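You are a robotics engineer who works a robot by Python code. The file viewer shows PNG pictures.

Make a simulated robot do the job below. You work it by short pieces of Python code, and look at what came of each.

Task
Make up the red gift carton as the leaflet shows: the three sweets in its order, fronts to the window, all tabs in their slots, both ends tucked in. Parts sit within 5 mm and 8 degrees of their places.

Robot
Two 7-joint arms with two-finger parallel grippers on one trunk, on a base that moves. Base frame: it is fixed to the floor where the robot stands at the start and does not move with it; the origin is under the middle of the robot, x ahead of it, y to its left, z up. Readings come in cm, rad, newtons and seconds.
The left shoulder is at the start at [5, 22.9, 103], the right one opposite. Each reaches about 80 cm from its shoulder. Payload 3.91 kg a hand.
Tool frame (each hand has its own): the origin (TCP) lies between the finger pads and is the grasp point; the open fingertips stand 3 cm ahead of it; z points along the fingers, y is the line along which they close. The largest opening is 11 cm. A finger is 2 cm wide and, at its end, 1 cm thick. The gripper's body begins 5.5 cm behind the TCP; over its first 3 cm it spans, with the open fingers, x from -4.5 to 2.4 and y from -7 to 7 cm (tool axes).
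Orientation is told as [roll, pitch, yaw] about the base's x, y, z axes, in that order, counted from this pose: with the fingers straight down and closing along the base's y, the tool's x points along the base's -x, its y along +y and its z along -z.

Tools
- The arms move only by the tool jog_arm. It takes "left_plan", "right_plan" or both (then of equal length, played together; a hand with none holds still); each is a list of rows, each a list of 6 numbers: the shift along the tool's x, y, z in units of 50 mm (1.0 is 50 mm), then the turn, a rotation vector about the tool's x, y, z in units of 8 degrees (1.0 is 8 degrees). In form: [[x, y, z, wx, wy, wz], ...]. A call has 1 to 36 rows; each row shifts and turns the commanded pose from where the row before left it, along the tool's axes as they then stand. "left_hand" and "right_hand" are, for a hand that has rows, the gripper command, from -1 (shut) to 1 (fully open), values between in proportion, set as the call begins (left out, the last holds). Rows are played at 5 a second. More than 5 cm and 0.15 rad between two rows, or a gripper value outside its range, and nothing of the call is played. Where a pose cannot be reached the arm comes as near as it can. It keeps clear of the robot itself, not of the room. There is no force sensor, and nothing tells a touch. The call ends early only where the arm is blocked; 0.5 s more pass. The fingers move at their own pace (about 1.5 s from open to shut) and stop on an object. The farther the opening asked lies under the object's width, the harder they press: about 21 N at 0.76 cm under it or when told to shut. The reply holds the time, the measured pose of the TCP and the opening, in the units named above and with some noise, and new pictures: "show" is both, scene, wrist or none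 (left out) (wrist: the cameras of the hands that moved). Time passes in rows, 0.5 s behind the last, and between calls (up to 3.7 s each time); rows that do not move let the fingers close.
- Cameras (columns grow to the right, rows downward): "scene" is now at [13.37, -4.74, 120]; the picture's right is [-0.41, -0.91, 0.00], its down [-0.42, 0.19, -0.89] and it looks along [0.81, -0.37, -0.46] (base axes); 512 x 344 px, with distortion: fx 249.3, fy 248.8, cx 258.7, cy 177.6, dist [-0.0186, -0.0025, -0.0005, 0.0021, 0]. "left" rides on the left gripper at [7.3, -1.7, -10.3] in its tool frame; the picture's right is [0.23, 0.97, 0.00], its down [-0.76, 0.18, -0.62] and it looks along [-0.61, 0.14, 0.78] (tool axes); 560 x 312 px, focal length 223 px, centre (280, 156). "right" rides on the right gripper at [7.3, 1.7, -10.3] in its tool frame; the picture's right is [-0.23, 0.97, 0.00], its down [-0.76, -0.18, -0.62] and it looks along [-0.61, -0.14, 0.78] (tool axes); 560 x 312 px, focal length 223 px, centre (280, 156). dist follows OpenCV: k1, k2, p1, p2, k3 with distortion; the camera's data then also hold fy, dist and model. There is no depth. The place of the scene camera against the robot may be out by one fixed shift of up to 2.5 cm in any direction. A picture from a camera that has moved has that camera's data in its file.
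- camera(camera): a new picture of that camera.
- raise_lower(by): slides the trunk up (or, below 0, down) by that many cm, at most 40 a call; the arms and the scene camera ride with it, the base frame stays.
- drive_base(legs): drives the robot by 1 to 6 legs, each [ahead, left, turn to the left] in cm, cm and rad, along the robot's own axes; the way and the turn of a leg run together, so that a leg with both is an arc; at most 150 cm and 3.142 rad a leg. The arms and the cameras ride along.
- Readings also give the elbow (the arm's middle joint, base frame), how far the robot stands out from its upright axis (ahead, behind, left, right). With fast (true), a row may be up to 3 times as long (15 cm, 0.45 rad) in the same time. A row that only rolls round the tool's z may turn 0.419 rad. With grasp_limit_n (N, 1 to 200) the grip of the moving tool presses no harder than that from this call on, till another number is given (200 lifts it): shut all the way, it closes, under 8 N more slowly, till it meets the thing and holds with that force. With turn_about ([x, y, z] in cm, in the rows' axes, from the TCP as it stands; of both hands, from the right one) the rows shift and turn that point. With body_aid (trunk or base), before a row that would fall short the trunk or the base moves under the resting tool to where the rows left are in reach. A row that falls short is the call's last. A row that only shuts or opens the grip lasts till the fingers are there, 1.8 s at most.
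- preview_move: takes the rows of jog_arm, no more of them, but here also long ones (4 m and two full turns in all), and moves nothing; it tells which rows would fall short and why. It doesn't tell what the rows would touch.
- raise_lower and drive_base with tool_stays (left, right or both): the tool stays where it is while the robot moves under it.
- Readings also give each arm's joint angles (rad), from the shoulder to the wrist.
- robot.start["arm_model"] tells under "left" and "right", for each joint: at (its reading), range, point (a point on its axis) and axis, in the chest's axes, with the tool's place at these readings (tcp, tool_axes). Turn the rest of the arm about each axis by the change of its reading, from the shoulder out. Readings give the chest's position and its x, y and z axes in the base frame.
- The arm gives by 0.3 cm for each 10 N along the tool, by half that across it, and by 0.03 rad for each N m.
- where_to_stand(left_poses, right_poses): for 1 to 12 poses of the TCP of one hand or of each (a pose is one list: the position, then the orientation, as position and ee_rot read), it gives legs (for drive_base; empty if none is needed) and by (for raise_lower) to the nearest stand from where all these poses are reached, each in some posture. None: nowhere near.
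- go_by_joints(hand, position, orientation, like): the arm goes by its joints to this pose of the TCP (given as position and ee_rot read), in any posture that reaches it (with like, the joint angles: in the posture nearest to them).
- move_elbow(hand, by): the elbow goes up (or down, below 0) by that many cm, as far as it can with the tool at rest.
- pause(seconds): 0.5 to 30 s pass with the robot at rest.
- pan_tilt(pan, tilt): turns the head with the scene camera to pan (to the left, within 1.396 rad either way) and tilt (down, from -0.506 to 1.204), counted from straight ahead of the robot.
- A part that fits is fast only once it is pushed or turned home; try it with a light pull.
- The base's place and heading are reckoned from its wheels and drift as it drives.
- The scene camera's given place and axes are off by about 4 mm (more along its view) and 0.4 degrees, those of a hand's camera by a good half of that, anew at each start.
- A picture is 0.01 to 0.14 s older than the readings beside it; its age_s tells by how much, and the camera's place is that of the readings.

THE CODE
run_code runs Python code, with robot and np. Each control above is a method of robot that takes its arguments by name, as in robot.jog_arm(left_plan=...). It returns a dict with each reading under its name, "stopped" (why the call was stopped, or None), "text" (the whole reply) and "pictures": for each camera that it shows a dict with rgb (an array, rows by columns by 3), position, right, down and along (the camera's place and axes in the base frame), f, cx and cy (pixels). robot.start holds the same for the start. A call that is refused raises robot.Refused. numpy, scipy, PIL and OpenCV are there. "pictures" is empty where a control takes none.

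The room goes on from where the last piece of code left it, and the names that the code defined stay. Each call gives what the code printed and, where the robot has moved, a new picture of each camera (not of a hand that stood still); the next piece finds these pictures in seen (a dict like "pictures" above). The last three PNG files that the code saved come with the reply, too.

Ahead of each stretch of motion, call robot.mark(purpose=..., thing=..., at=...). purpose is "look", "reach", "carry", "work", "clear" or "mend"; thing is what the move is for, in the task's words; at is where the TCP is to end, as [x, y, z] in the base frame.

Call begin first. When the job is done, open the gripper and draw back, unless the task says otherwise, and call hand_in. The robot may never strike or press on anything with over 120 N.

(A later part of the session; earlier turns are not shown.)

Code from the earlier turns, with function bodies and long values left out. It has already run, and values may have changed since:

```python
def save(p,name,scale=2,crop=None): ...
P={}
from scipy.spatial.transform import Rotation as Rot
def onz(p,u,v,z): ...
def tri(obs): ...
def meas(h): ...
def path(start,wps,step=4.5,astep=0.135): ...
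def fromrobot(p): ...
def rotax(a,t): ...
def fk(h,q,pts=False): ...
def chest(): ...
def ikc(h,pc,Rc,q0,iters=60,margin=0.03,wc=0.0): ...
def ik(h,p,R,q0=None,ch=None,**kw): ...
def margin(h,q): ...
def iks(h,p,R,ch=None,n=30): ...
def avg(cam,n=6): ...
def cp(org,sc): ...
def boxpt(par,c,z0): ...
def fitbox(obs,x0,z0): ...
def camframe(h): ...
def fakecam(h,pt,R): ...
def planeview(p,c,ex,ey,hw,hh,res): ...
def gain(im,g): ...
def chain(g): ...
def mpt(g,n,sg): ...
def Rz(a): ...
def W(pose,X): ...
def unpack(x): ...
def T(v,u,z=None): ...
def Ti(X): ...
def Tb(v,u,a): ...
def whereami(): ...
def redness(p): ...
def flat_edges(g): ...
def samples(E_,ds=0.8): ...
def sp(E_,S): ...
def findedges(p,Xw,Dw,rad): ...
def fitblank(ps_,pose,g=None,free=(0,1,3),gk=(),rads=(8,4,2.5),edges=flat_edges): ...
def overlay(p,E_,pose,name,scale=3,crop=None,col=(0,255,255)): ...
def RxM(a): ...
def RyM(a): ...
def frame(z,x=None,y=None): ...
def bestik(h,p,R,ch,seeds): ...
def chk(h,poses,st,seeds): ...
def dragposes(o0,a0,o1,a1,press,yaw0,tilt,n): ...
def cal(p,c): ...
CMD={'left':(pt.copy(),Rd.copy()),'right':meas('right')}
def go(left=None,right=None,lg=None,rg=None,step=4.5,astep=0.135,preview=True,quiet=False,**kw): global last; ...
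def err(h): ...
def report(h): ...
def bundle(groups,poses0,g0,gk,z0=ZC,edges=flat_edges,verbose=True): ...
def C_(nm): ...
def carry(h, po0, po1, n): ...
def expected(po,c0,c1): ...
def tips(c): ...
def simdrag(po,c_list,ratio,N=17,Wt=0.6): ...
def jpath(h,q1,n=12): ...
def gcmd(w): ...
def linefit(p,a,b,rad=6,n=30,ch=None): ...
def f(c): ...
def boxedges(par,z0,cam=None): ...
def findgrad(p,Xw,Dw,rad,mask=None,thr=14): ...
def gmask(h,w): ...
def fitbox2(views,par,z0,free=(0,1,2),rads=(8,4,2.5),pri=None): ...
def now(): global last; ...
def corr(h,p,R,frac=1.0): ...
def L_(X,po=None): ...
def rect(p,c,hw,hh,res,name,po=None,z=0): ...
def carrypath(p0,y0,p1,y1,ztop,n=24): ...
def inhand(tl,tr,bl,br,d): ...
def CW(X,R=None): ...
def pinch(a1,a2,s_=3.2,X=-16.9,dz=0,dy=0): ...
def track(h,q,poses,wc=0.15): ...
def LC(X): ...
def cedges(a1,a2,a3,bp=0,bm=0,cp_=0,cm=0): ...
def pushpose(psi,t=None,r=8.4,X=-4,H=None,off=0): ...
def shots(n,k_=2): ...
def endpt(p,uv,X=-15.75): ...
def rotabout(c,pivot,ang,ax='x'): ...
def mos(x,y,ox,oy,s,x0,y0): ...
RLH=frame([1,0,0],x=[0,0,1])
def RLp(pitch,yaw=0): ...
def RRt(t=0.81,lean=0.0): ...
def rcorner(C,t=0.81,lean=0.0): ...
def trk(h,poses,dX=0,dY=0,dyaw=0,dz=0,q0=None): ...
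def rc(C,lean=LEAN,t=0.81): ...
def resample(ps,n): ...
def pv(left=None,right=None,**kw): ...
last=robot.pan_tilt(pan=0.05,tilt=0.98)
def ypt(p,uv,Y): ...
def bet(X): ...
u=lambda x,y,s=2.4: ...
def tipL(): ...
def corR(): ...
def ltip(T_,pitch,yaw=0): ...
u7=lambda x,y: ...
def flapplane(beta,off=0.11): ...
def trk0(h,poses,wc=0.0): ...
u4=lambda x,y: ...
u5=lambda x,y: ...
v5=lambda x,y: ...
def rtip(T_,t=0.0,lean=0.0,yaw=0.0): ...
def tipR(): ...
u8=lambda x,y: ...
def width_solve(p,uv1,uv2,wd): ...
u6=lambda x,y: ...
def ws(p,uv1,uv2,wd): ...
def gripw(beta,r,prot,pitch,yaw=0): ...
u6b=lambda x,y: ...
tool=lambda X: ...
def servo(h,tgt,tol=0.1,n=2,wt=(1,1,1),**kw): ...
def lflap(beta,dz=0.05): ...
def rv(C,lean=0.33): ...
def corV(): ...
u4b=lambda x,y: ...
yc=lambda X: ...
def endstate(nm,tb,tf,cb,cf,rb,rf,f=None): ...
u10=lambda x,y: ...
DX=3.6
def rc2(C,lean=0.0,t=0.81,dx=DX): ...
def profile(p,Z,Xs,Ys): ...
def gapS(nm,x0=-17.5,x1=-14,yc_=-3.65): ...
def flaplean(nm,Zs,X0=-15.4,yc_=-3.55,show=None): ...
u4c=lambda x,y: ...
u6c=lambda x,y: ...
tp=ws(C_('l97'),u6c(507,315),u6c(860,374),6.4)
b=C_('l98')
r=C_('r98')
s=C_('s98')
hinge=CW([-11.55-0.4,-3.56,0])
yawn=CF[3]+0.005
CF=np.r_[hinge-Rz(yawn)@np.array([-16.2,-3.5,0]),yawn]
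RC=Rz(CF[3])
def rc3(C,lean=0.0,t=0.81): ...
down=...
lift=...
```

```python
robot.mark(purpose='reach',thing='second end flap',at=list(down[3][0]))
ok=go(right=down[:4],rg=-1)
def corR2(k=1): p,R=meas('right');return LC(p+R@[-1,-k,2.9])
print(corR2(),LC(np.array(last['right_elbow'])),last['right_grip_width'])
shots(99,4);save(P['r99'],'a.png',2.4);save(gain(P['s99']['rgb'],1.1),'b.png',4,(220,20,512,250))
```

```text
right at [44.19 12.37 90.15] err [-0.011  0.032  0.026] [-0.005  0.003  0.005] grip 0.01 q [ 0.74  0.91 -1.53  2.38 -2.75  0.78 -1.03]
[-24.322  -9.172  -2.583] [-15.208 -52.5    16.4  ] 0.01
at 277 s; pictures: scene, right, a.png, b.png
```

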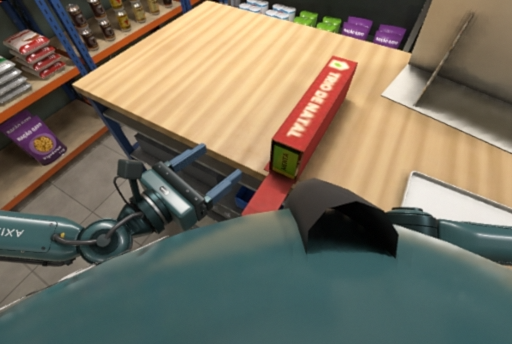

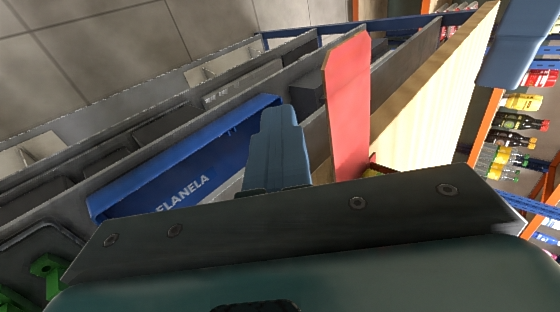

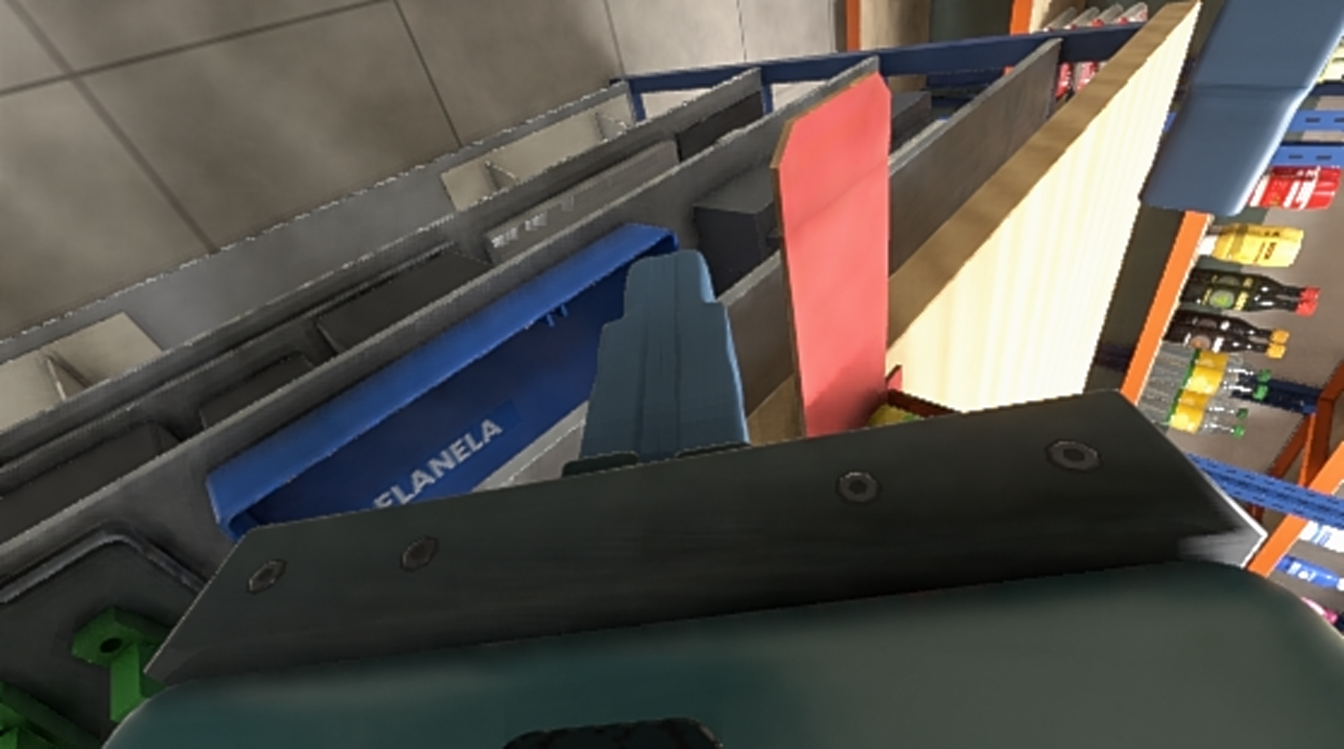

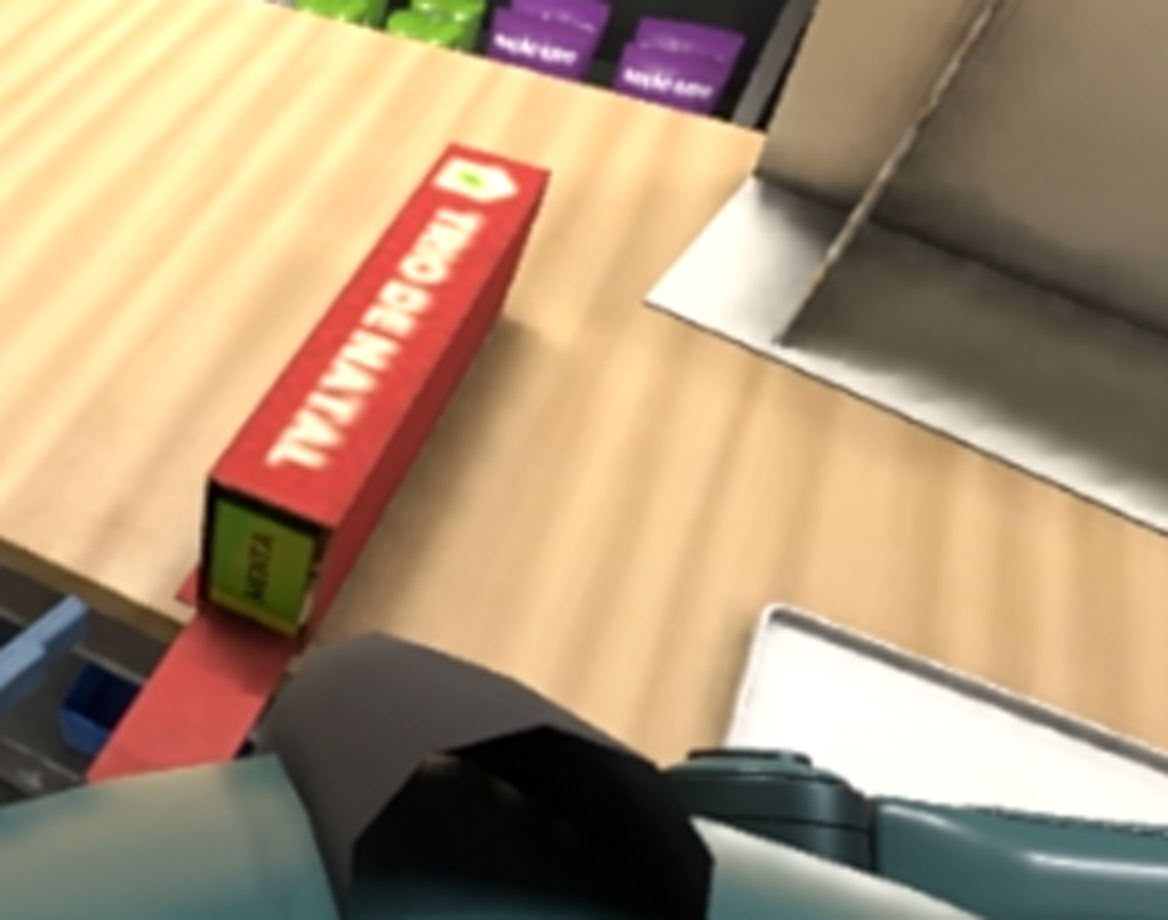

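```python
robot.mark(purpose='work',thing='fold the second end flap up',at=list(lift[-1][0]))
ok=go(right=down[4:]+lift)
print(corR2(),LC(np.array(last['right_elbow'])))
shots(100,6);save(P['r100'],'a.png',2.4);save(gain(P['l100']['rgb'],1.3),'b.png',7,(300,30,470,160))
```

```text
right at [ 47.17  19.26 103.55] err [-0.069 -0.011  0.065] [-0.003  0.     0.003] grip 0.01 q [ 1.28  0.65 -1.32  2.11 -1.6   1.17 -1.2 ]
[-20.924  -4.004  10.363] [ -8.606 -42.504  24.54 ]
at 279 s; pictures: scene, right, a.png, b.png
```

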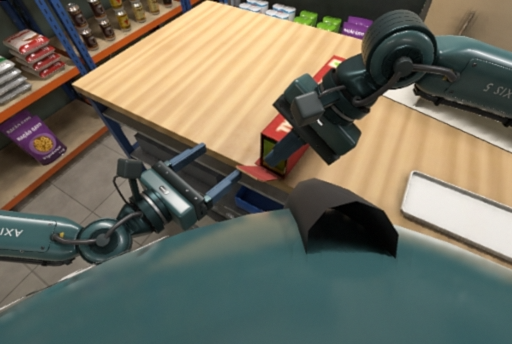

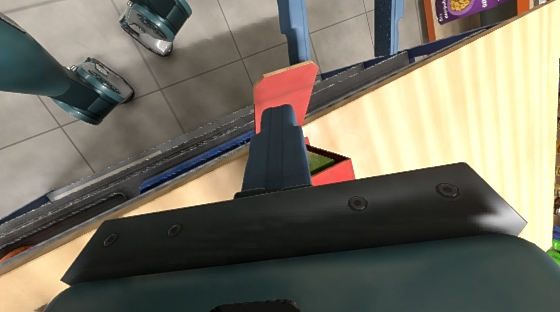

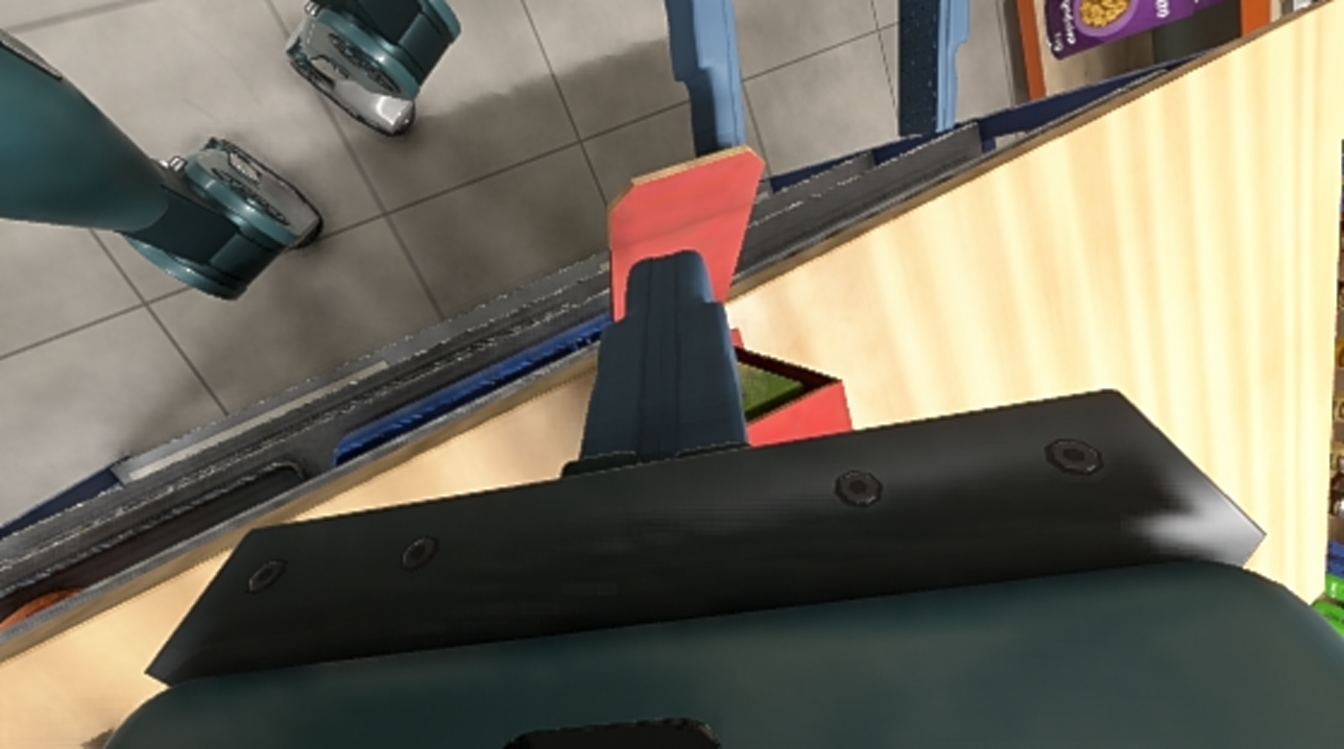

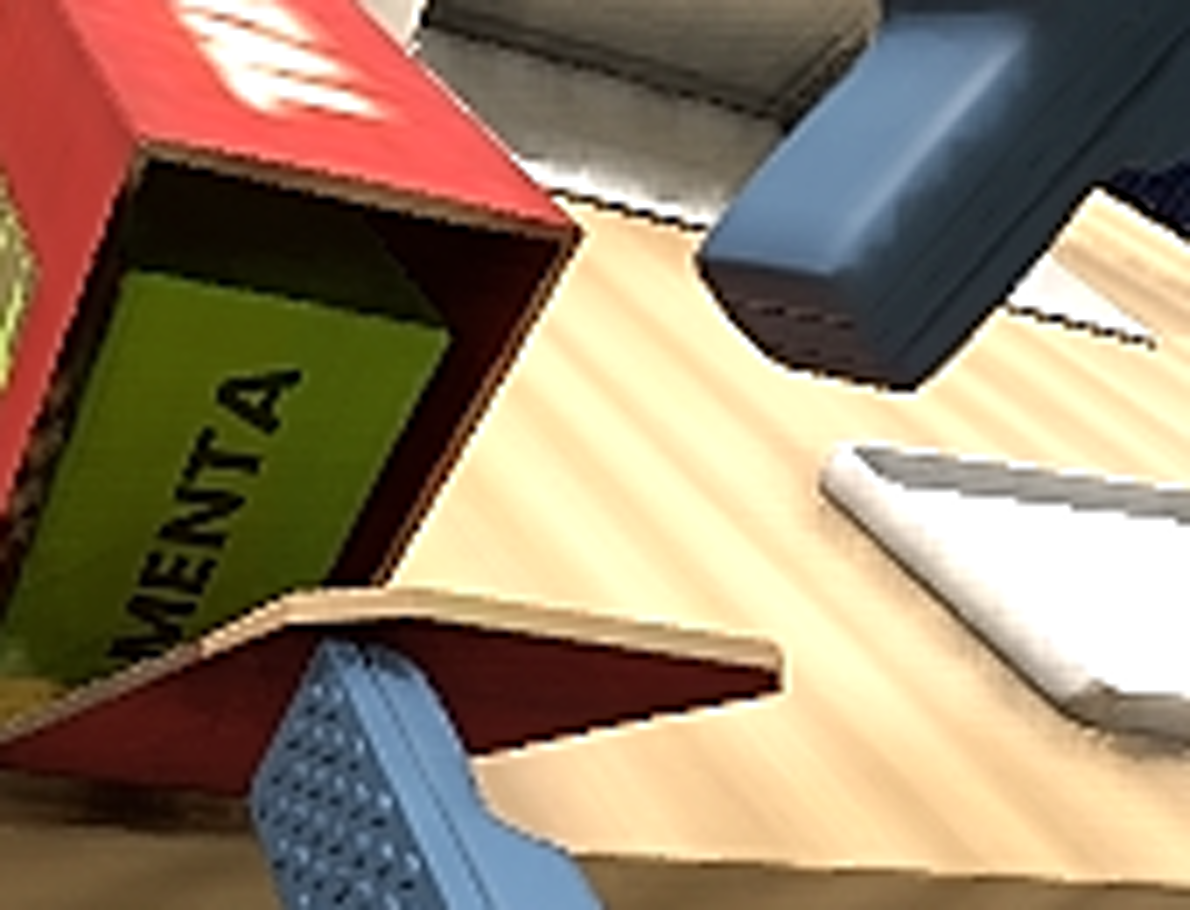

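```python
a,r=C_('l100'),C_('r100');HX=-16.2;HZ=0.15
for nm,u1,u2 in [('tip +Y inner',(392,588),(748,152)),('ch +Y inner',(290,594),(765,167)),('tip -Y inner',(778,645),(636,184))]:
    X,r_=tri([(a,*u7(*u1)),(r,*u(*u2))]);print(nm,LC(X),np.round(r_,2),bet(LC(X)))
for nm,uv,Y in [('crease +Y',(752,207),-0.69),('crease -Y',(612,247),-6.31),('ch -Y',(611,209),-6.31),('ch +Y',(765,167),-0.69)]:
    X=ypt(r,u(*uv),Y);print(nm,X,bet(X))
for uv in [(290,625),(200,660),(0,768)]:
    X=ypt(a,u7(*uv),-0.87);print('outer edge',X,bet(X))
print('top',ws(a,u7(137,140),u7(583,228),6.4))
```

```text
tip +Y inner [-24.257   1.708   9.174] [0.05 0.05] [48.37 12.13]
ch +Y inner [-23.662   2.361   8.699] [0.04 0.04] [49.02 11.38]
tip -Y inner [-24.688  -2.29    9.286] [0.01 0.01] [47.23 12.5 ]
crease +Y [-23.064  -0.69   12.479] [60.97 14.15]
crease -Y [-24.086  -6.31   19.06 ] [67.41 20.53]
ch -Y [-24.48   -6.31   19.618] [67.   21.19]
ch +Y [-23.914  -0.69   13.618] [60.27 15.56]
outer edge [-19.456  -0.87    5.497] [58.85  6.29]
outer edge [-17.855  -0.87    3.668] [65.06  3.92]
outer edge [-13.035  -0.87   -2.747] [-137.92    4.26]
top (array([-16.68,   2.25,  10.2 ]), array([-16.7 ,  -4.15,  10.15]))
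at 279 s; pictures: none, as the robot has not moved
```

```python
save(gain(P['s100']['rgb'],1.1),'a.png',7,(185,40,365,215));save(P['l100'],'b.png',2.4);save(P['r100'],'c.png',6,(230,0,420,200))
print(tipL(),last['left_grip_width'])
```

```text
[-23.153   6.179   7.401] 8.18
at 279 s; pictures: a.png, b.png, c.png
```

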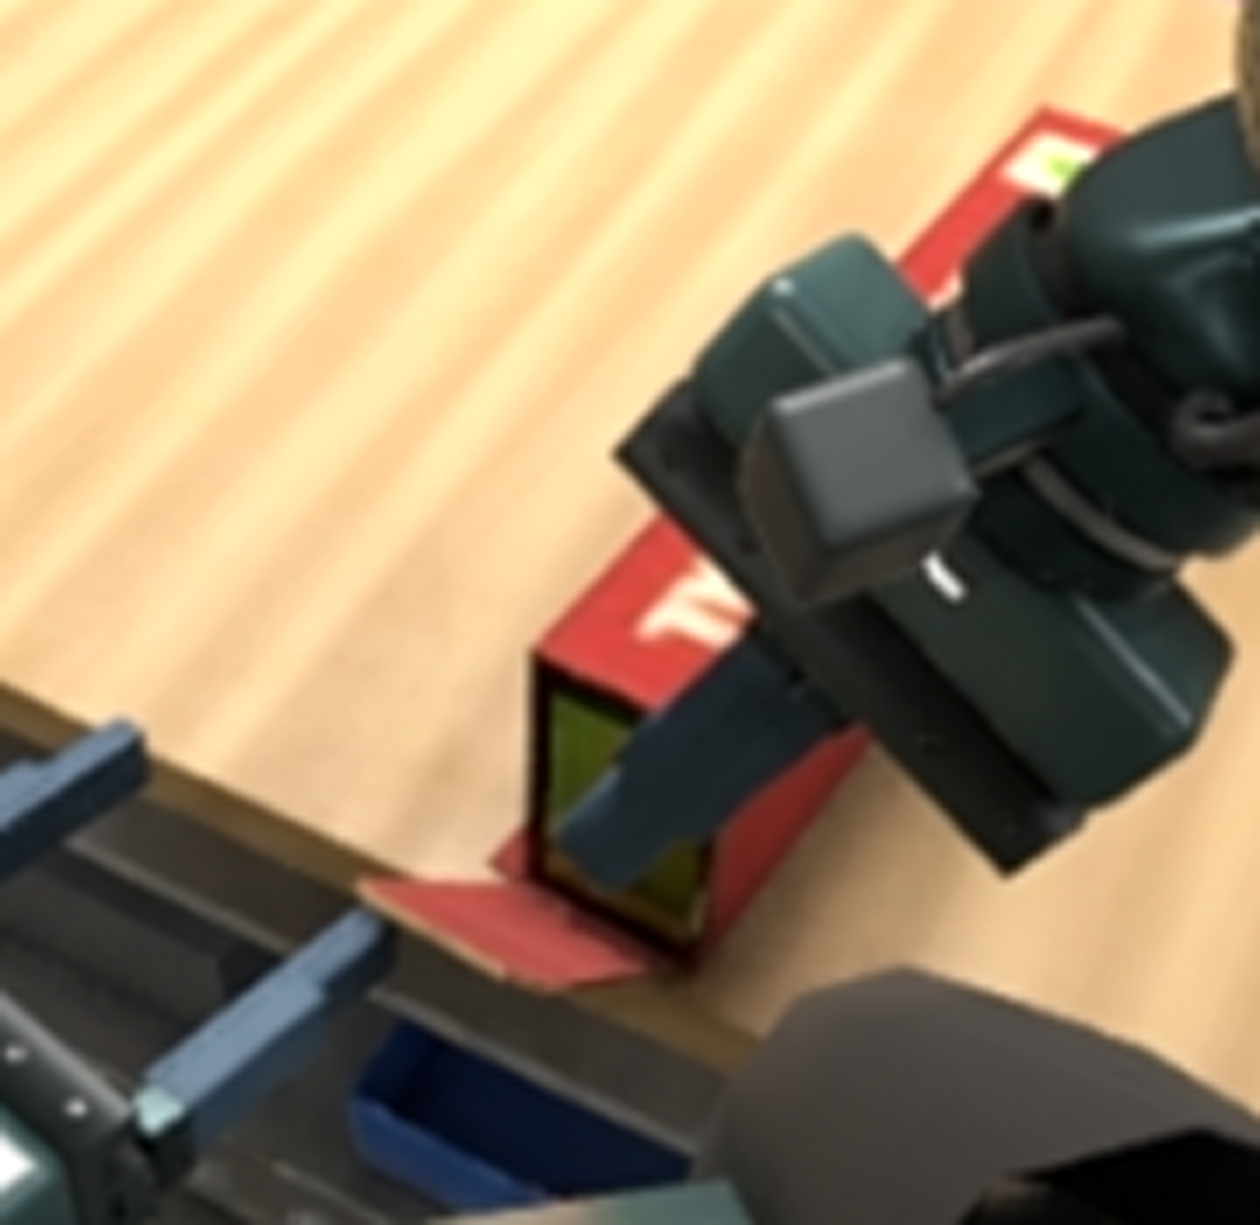

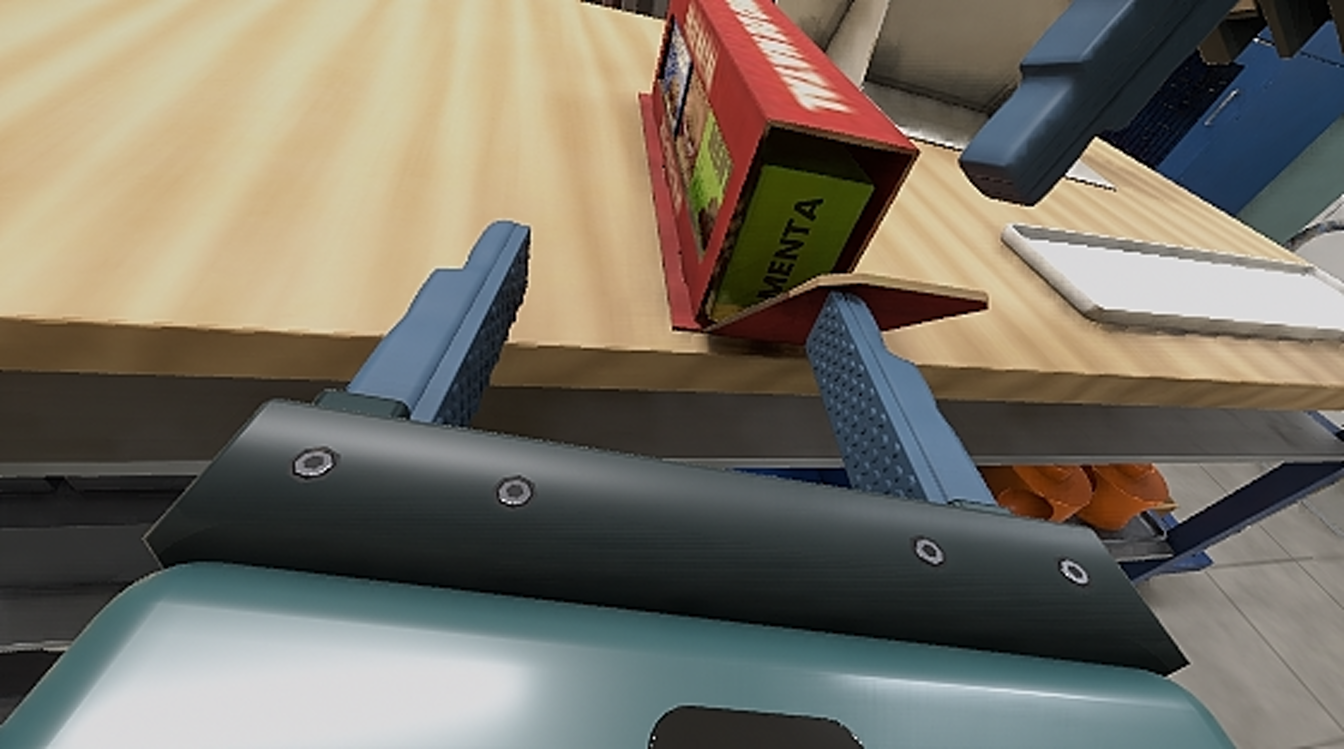

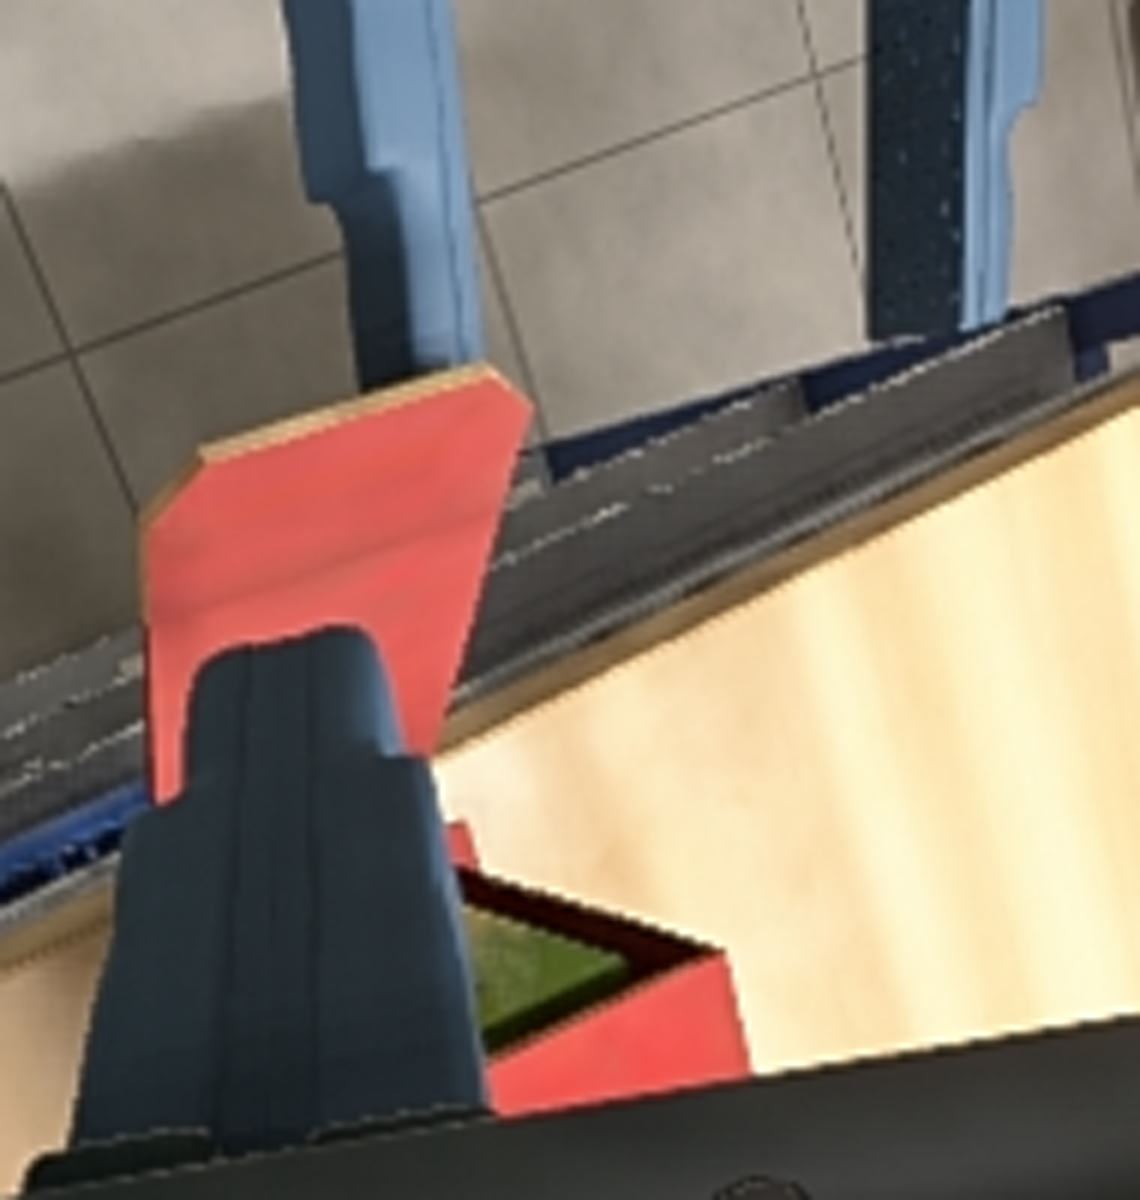

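```python
import inspect
shots(101,4)
save(P['s101'],'a.png',5,(150,20,360,220))
save(P['l101'],'b.png',2.4)
save(P['r101'],'c.png',2.4)
```

```text
at 279 s; pictures: a.png, b.png, c.png
```

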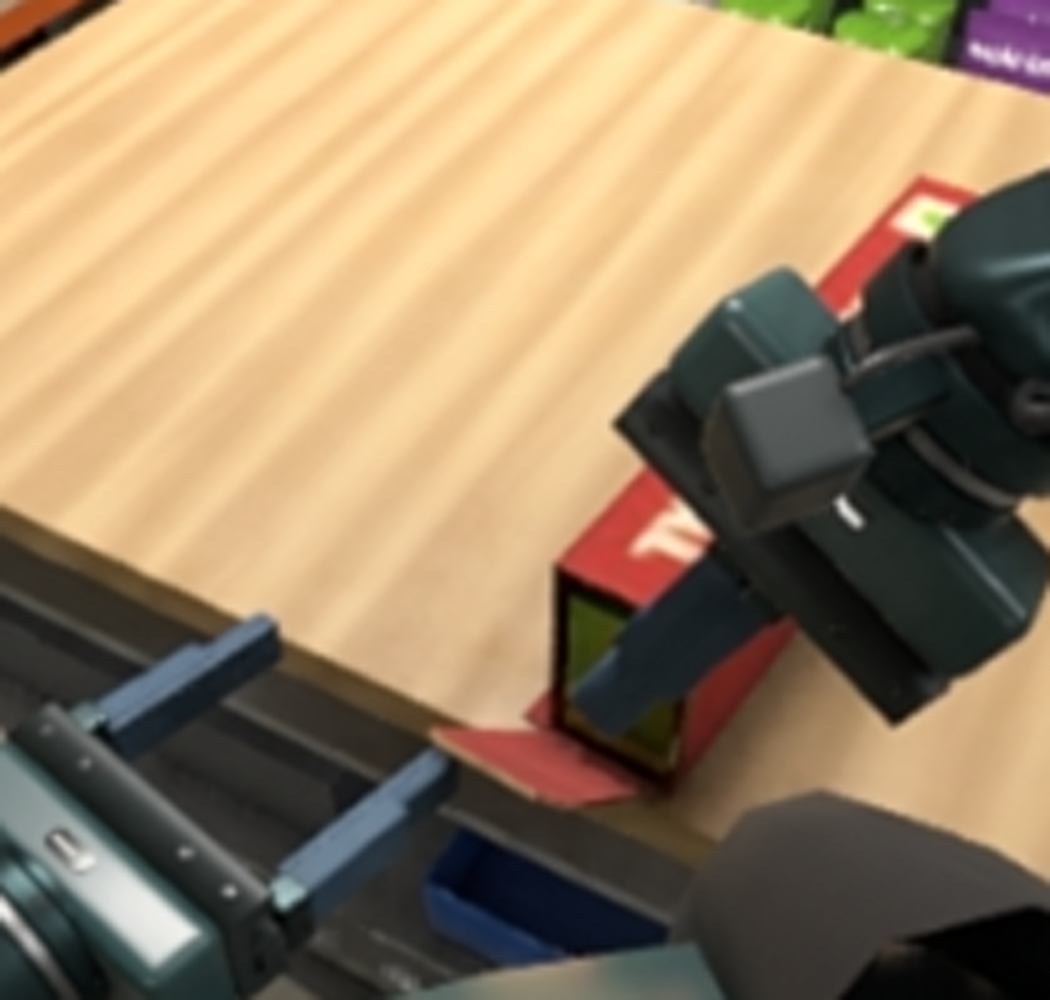

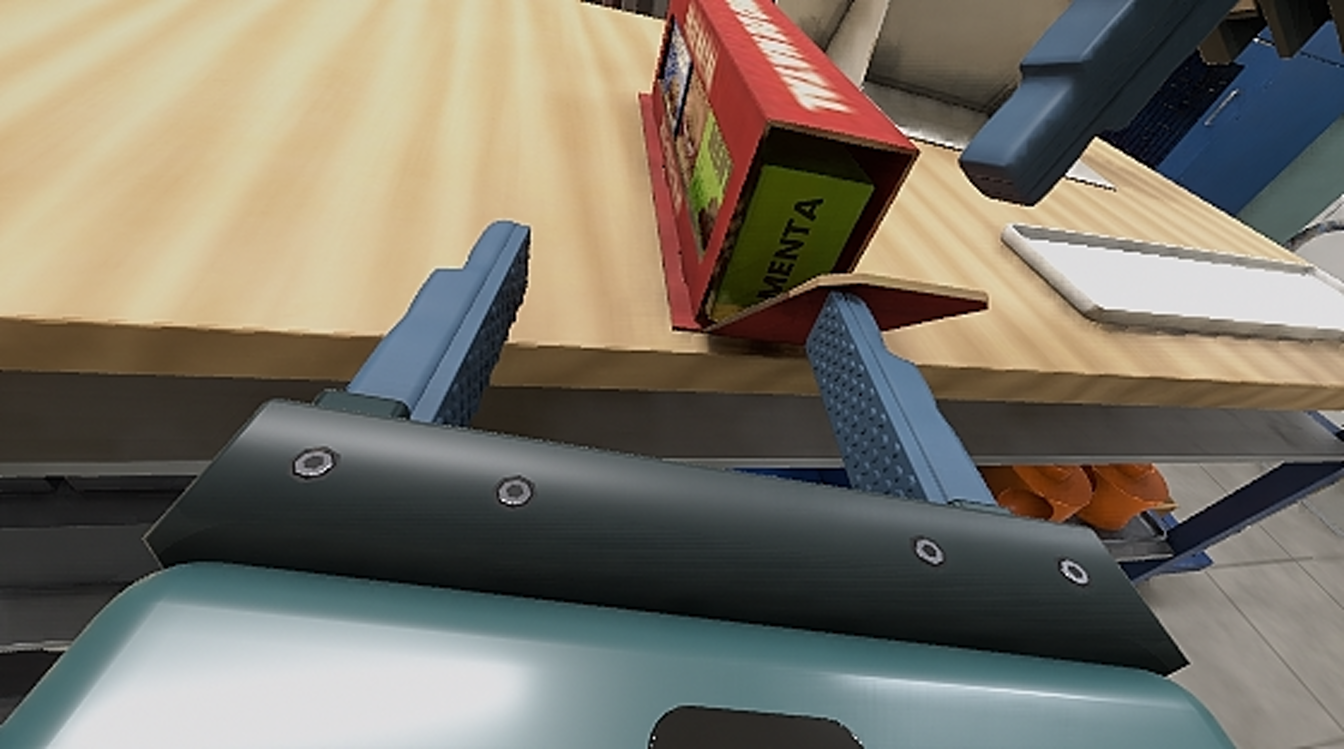

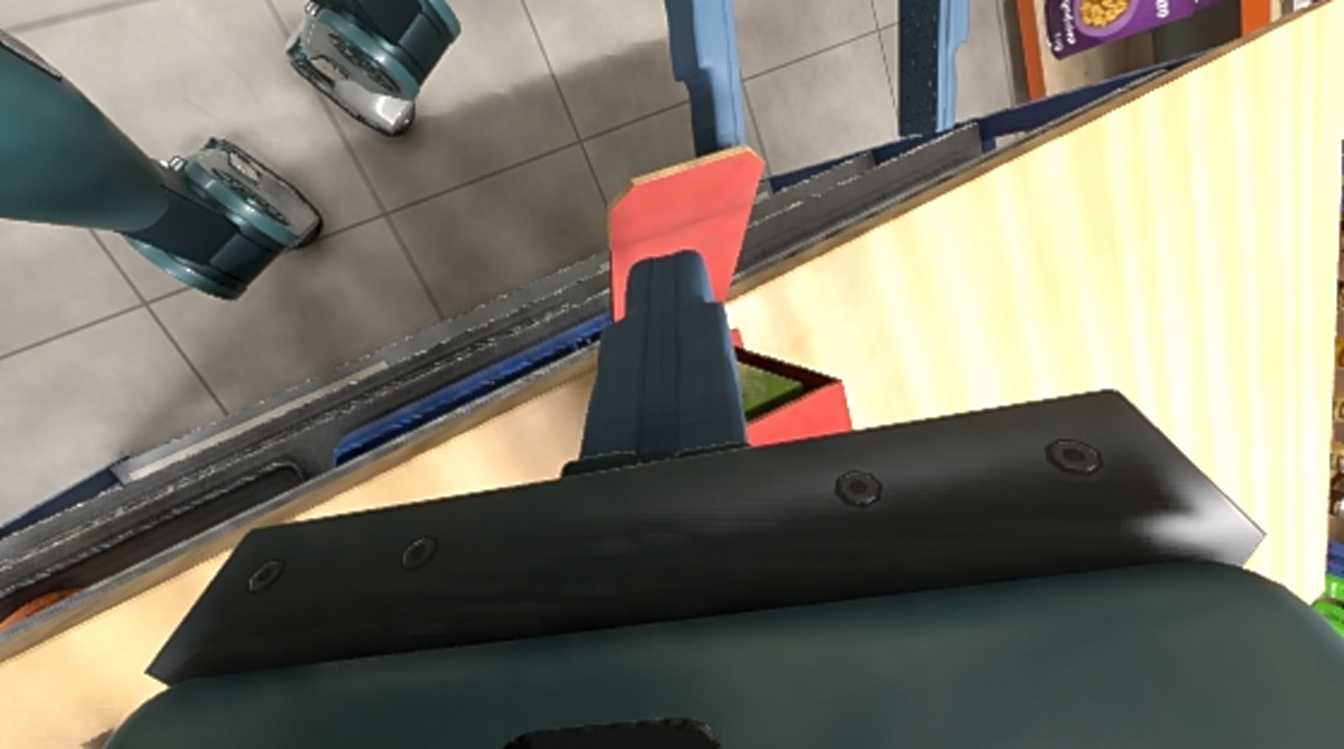

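```python
s_=C_('s101');l_=C_('l101');r_=C_('r101')
us=lambda x,y:mos(x,y,0,0,5,150,20)
print('scene near top',LC(onz(s_,*us(557,567),100.05)),'far top',LC(onz(s_,*us(921,177),100.05)),'lip',LC(onz(s_,*us(527,716),90.22)))
print('left lip near',LC(onz(l_,*u(673,328),90.22)),'lip far',LC(onz(l_,*u(640,94),90.22)))
print('left top',LC(onz(l_,*u(768,120),100.05)),LC(onz(l_,*u(919,152),100.05)))
print('right top',LC(onz(r_,*u(842,380),100.05)),'lip',LC(onz(r_,*u(738,330),90.22)))
for nm,obs in dict(top=[(s_,*us(557,567)),(l_,*u(768,120)),(r_,*u(842,380))],lip=[(s_,*us(527,716)),(l_,*u(673,328)),(r_,*u(738,330))]).items():
    X,e=tri(obs);print(nm,LC(X),np.round(e,2))
    X,e=tri(obs[1:]);print(nm,'hands',LC(X),np.round(e,2))
print(LC(l_['position']),LC(r_['position']),LC(s_['position']))
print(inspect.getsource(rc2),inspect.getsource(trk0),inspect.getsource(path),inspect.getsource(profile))
print(tipL(),corR2(),last['left_joint angles'],last['right_joint angles'])
save(gain(P['l101']['rgb'],1.3),'a.png',6,(240,0,440,160))
save(P['r101'],'b.png',7,(230,40,380,200))
```

```text
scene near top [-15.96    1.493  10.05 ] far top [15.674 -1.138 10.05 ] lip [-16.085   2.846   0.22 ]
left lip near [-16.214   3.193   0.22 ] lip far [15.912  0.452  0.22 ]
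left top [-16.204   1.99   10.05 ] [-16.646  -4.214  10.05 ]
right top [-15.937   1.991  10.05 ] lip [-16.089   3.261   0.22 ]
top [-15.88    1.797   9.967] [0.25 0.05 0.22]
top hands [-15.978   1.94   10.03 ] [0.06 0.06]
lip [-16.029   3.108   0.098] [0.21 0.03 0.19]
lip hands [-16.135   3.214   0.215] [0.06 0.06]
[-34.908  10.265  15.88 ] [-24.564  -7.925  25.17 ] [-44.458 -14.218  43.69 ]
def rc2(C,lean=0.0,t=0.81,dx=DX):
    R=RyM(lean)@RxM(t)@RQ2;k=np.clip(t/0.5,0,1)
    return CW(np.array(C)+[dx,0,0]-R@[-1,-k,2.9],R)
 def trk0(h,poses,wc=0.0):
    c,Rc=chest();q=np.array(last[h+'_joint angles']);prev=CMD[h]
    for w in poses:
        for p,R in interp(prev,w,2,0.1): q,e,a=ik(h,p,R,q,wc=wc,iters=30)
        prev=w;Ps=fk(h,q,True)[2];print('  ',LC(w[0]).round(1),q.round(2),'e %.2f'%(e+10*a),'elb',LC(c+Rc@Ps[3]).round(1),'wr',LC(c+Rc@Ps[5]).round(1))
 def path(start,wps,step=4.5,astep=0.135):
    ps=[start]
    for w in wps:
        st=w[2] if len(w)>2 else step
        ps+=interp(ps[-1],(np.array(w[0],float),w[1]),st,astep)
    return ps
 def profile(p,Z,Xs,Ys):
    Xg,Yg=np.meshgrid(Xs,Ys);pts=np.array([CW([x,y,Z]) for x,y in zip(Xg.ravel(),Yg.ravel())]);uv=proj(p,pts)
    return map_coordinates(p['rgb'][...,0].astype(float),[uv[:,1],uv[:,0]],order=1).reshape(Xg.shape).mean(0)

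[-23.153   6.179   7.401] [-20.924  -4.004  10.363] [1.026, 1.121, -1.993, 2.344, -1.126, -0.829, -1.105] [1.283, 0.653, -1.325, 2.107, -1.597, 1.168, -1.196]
at 279 s; pictures: a.png, b.png
```

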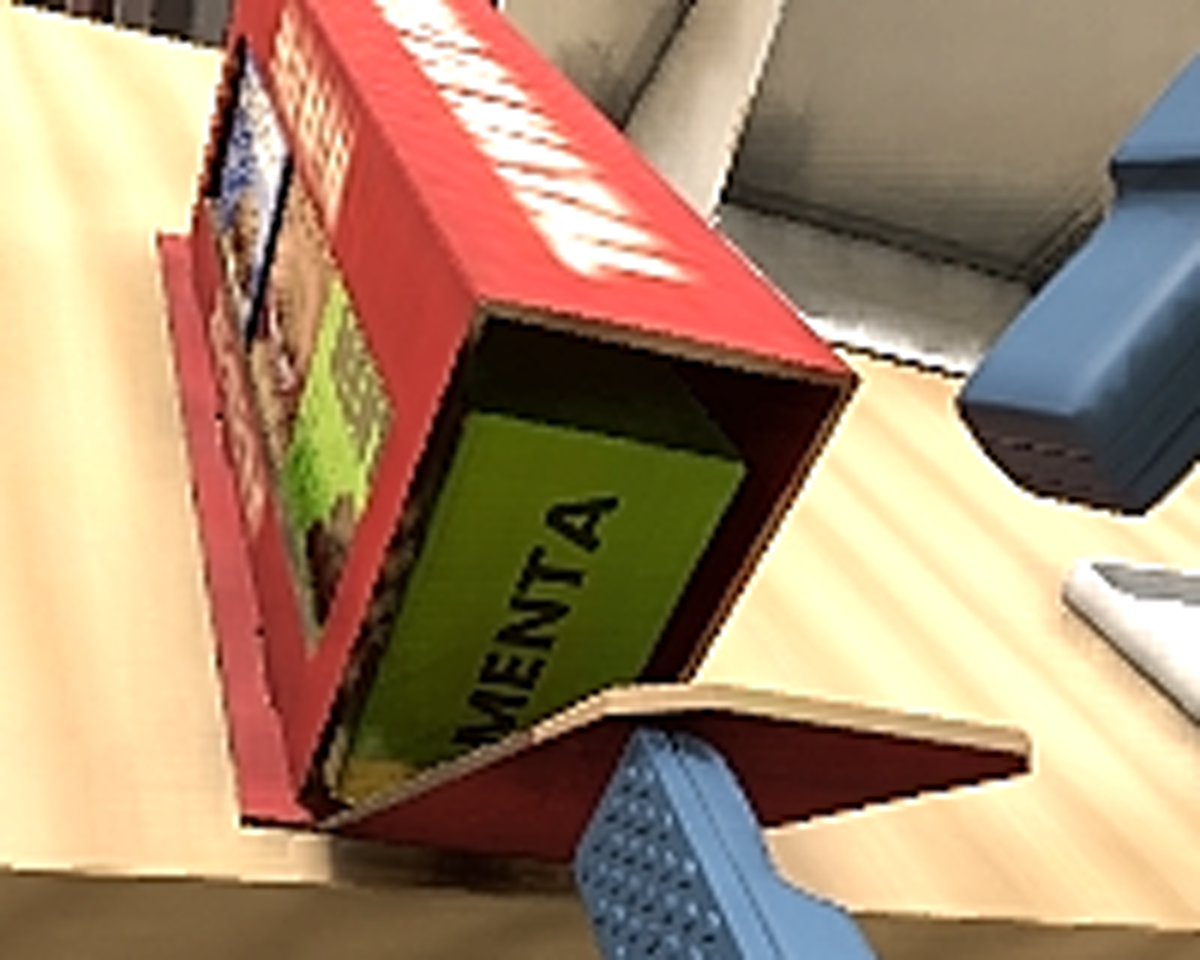

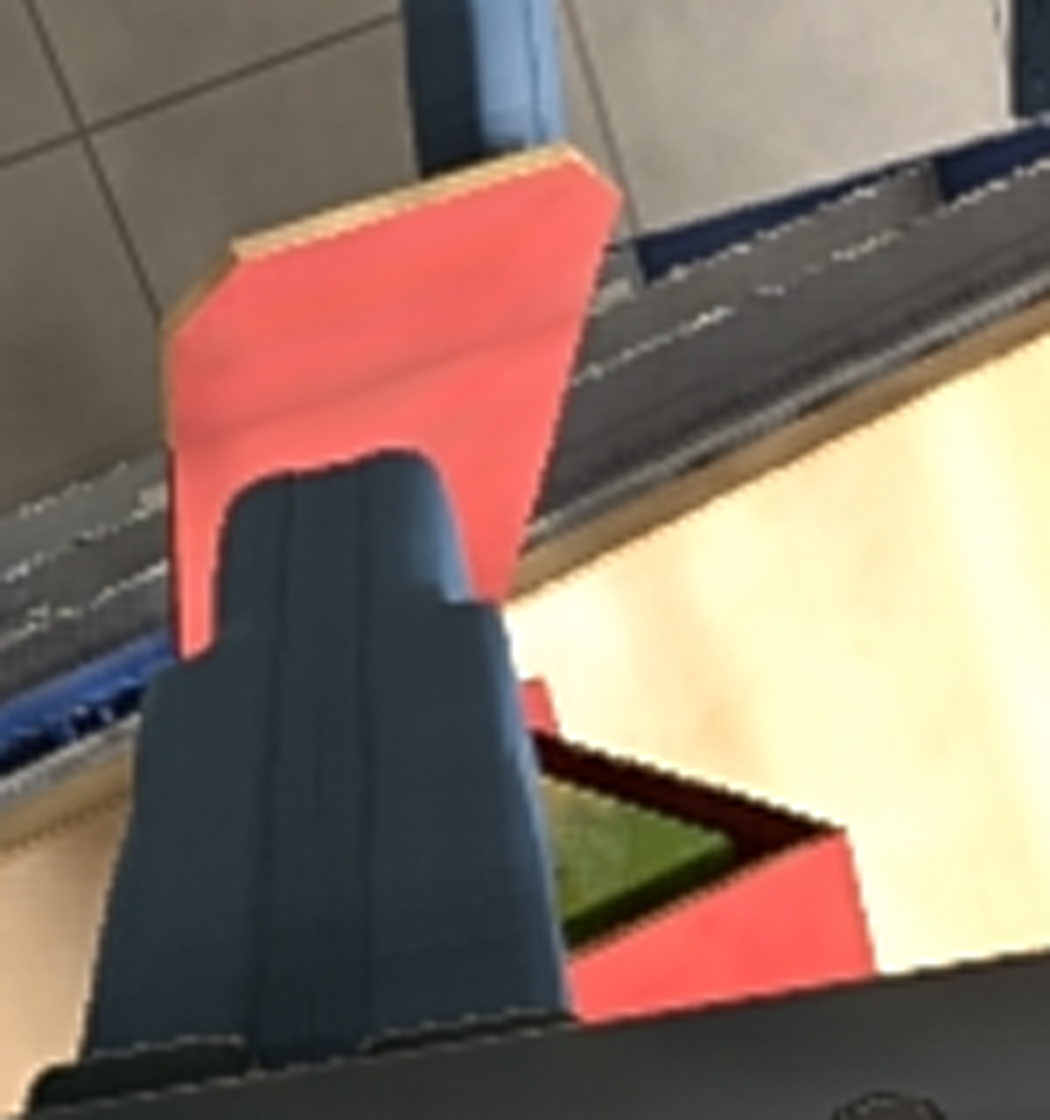

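```python
CF_old=np.array(CF).copy()
cor=CW([-16.02,1.96,0]);th=CF_old[3]-0.084
Rn=Rz(th);o=cor-Rn@np.array([-15.8,-0.3,0])
CF=np.array([o[0],o[1],90,th]);RC=Rn;Xax=RC[:,0];Yax=RC[:,1];print(CF)
print('left lip near',LC(onz(l_,*u(673,328),90.22)),'lip far',LC(onz(l_,*u(640,94),90.22)))
print('left top',LC(onz(l_,*u(768,120),100.05)),LC(onz(l_,*u(919,152),100.05)))
ur=lambda x,y:mos(x,y,0,0,7,230,40);ul=lambda x,y:mos(x,y,0,0,6,240,0)
print('ws top',ws(l_,ul(480,299),ul(860,378),6.4))
print('ws crease r',ws(r_,ur(590,310),ur(175,447),5.62))
print('ws tip r',ws(r_,ur(565,160),ur(240,260),4.02))
for nm,obs in dict(tipP=[(l_,*ul(712,682)),(r_,*ur(565,160))],tipM=[(l_,*ul(1028,735)),(r_,*ur(240,260))],cham=[(l_,*ul(612,690)),(r_,*ur(620,197))],crease=[(l_,*ul(532,730)),(r_,*ur(590,310))]).items():
    X,e=tri(obs);print(nm,LC(X),np.round(e,2),bet(LC(X)))
print('root',LC(onz(l_,*ul(318,828),90.05)))
print('table edge',[LC(onz(l_,*u(*q),90)).round(2) for q in[(0,315),(600,346),(1300,382)]])
p,R=meas('left');print(tipL(),'fingers',[LC(p+R@[x,y,2.95]).round(2) for y in(-4.09,4.09,5.09) for x in(-1,1)],Rot.from_matrix(RC.T@R@RLH.T).as_euler('xyz'))
print(corR2(),DX)
print(last['text'][:1500])
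```

```text
[66.111 29.092 90.     0.137]
left lip near [-16.096   0.913   0.22 ] lip far [16.146  0.877  0.22 ]
left top [-15.986  -0.286  10.05 ] [-15.906  -6.505  10.05 ]
ws top (array([-15.35,  -0.48,   9.88]), array([-15.34,  -6.88,   9.93]))
ws crease r (array([-22.39,  -0.49,   7.44]), array([-22.44,  -6.11,   7.44]))
ws tip r (array([-24.1 ,  -1.15,   8.81]), array([-24.1 ,  -5.17,   8.81]))
tipP [-24.046  -1.369   9.259] [0.06 0.06] [49.38 12.05]
tipM [-24.072  -5.315   9.252] [0.02 0.02] [49.27 12.06]
cham [-23.557  -0.545   8.742] [0.01 0.01] [49.56 11.34]
crease [-22.403  -0.458   7.335] [0.03 0.03] [49.35  9.52]
root [-15.841  -0.648   0.05 ]
table edge [array([-19.3 ,  24.45,   0.  ]), array([-17.66,   4.33,   0.  ]), array([-13.67, -44.55,   0.  ])]
[-23.262   3.305   7.401] fingers [array([-22.84,   7.37,   6.4 ]), array([-22.64,   7.35,   8.39]), array([-23.79,  -0.75,   6.4 ]), array([-23.59,  -0.78,   8.39]), array([-23.9 ,  -1.74,   6.4 ]), array([-23.71,  -1.77,   8.39])] [ 0.001  0.1   -0.116]
[-20.187  -6.655  10.363] 3.6
clock: 279.3
left_position: [39.73, 29.13, 97.69]
left_ee_rot: [-0.008, 1.471, -3.129]
left_grip_width: 8.18
left_joint angles: [1.026, 1.121, -1.993, 2.344, -1.126, -0.829, -1.105]
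left_elbow: [0.86, 46.65, 112.94]
right_position: [47.17, 19.26, 103.55]
right_ee_rot: [0.497, 0.331, 0.223]
right_grip_width: 0.01
right_joint angles: [1.283, 0.653, -1.325, 2.107, -1.597, 1.168, -1.196]
right_elbow: [67.48, -15.12, 114.54]
right joints allow a turn about the tool's z of: [4.189, -1.745]
trunk travel left (down, up): [-43.6, 6.7]
robot x, y, heading: [19.11, -3.17, 0.688]
stands out: [41.9, 29.5, 56.4, 46.6]
chest position: [19.05, -2.88, 121.46]
chest axes: [[0.7713, 0.6365, 0.0001], [-0.6365, 0.7713, 0.0001], [0.0, -0.0001, 1.0]]
head pan, tilt: [0.049, 0.977]
at 279 s; pictures: none, as the robot has not moved
```

```python
FY=-3.13;HX=-16.2;HZ=0.15
CMD['left']=meas('left');CMD['right']=meas('right')
Lw=[ltip([-23.7,3.3,5.2],-0.28,-0.116),ltip([-23.0,2.5,3.0],-0.7,-0.116)]
Rw=[rc3([-20.8,-5.5,11.8],0.33,0.35),rc3([-22.0,-3.4,12.2],0.33,0.1)]
Rw=[(a+0*Xax,b) for a,b in Rw]
trk0('left',Lw+[ltip([-22.4,FY,2.9],-0.8,-0.05),gripw(35,6.6,0.08,-0.82),gripw(70,6.6,0.08,-0.21),gripw(90,6.6,0.08,0.14)])
trk0('right',Rw+[rc3([-18,-3.4,9.2],0.33,0.1)])
pv(left=Lw+[ltip([-22.4,FY,2.9],-0.8,-0.05),gripw(35,6.6,0.08,-0.82),gripw(70,6.6,0.08,-0.21),gripw(90,6.6,0.08,0.14)],right=Rw)
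print([j['range'] for j in robot.start['arm_model']['left']['joints']] if 'joints' in robot.start['arm_model']['left'] else robot.start['arm_model']['left'].keys())
```

```text
[-26.5   3.6   4.4] [ 0.82  0.94 -1.99  2.   -1.7  -1.18 -0.72] e 0.00 elb [-59.5  24.5  17.3] wr [-44.6   5.7  -0.8]
   [-25.2   2.8   1.1] [ 0.68  0.63 -1.93  1.5  -1.96 -1.61 -0.52] e 0.00 elb [-53.9  19.5  10.7] wr [-39.6   4.4 -11.1]
   [-24.4  -3.    0.8] [ 0.6   0.45 -1.89  1.41 -1.98 -1.68 -0.66] e 0.00 elb [-51.5  15.1   7.4] wr [-37.6  -2.4 -12.8]
   [-23.5  -3.1   1.9] [ 0.6   0.43 -1.86  1.42 -1.97 -1.68 -0.71] e 0.00 elb [-51.   14.8   7.3] wr [-36.5  -3.1 -12. ]
   [-21.2  -3.1   5.8] [ 0.71  0.69 -1.81  2.05 -1.38 -1.15 -1.14] e 0.00 elb [-54.7  20.8  12.1] wr [-39.7  -3.1   1.8]
   [-18.9  -3.1   7.2] [ 0.85  0.71 -1.73  2.24 -0.74 -1.07 -1.51] e 0.00 elb [-52.9  22.4  14.8] wr [-37.7  -3.1   9.8]
   [-20.8  -5.8  14.9] [ 1.37  0.54 -1.34  2.03 -1.54  1.3  -1.07] e 0.00 elb [ -4.1 -39.9  26.4] wr [-15.  -12.3  31.8]
   [-22.   -3.5  15.3] [ 1.46  0.32 -1.39  1.79 -1.39  1.5  -1.1 ] e 0.00 elb [ -5.1 -33.1  28.4] wr [-15.9  -5.4  33.2]
   [-18.   -3.5  12.3] [ 1.41  0.36 -1.42  1.7  -1.43  1.49 -1.25] e 0.00 elb [ -4.9 -34.5  27. ] wr [-11.9  -5.4  30.2]
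18 every row is in reach
dict_keys(['at', 'range', 'point', 'axis', 'slides', 'tcp', 'tool_axes'])
at 279 s; pictures: scene
```

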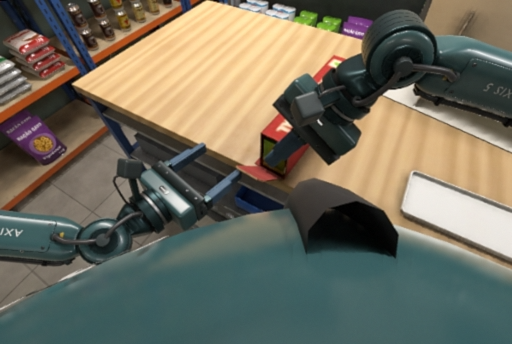

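```python
print(robot.start['arm_model']['left']['range'])
robot.mark(purpose='reach',thing='second end flap of the gift carton',at=list(map(float,gripw(38,6.6,0.08,-0.77)[0])))
go(left=Lw,right=Rw)
shots(102,3)
print(tipL(),corR2(0.2))
save(P['s102'],'a.png',5,(150,20,360,220))
save(P['l102'],'b.png',2.4)
save(P['r102'],'c.png',2.4)
```

```text
[[-1.15192, 2.96706], [-0.40143, 2.56563], [-2.56563, 2.56563], [0.03491, 2.51327], [-2.86234, 2.86234], [-2.00713, 2.00713], [-3.00197, 3.00197]]
left at [40.77 28.19 90.93] err [ 0.003 -0.191 -0.202] [-0.006 -0.006 -0.007] grip 8.18 q [ 0.67  0.61 -1.93  1.48 -1.96 -1.62 -0.51]
right at [ 45.12  22.69 105.33] err [0.331 0.061 0.057] [ 0.     0.006 -0.   ] grip 0.01 q [ 1.45  0.32 -1.39  1.78 -1.4   1.5  -1.11]
[-23.034   2.308   2.811] [-21.682  -3.382  12.257]
at 281 s; pictures: scene, right, left, a.png, b.png, c.png
```

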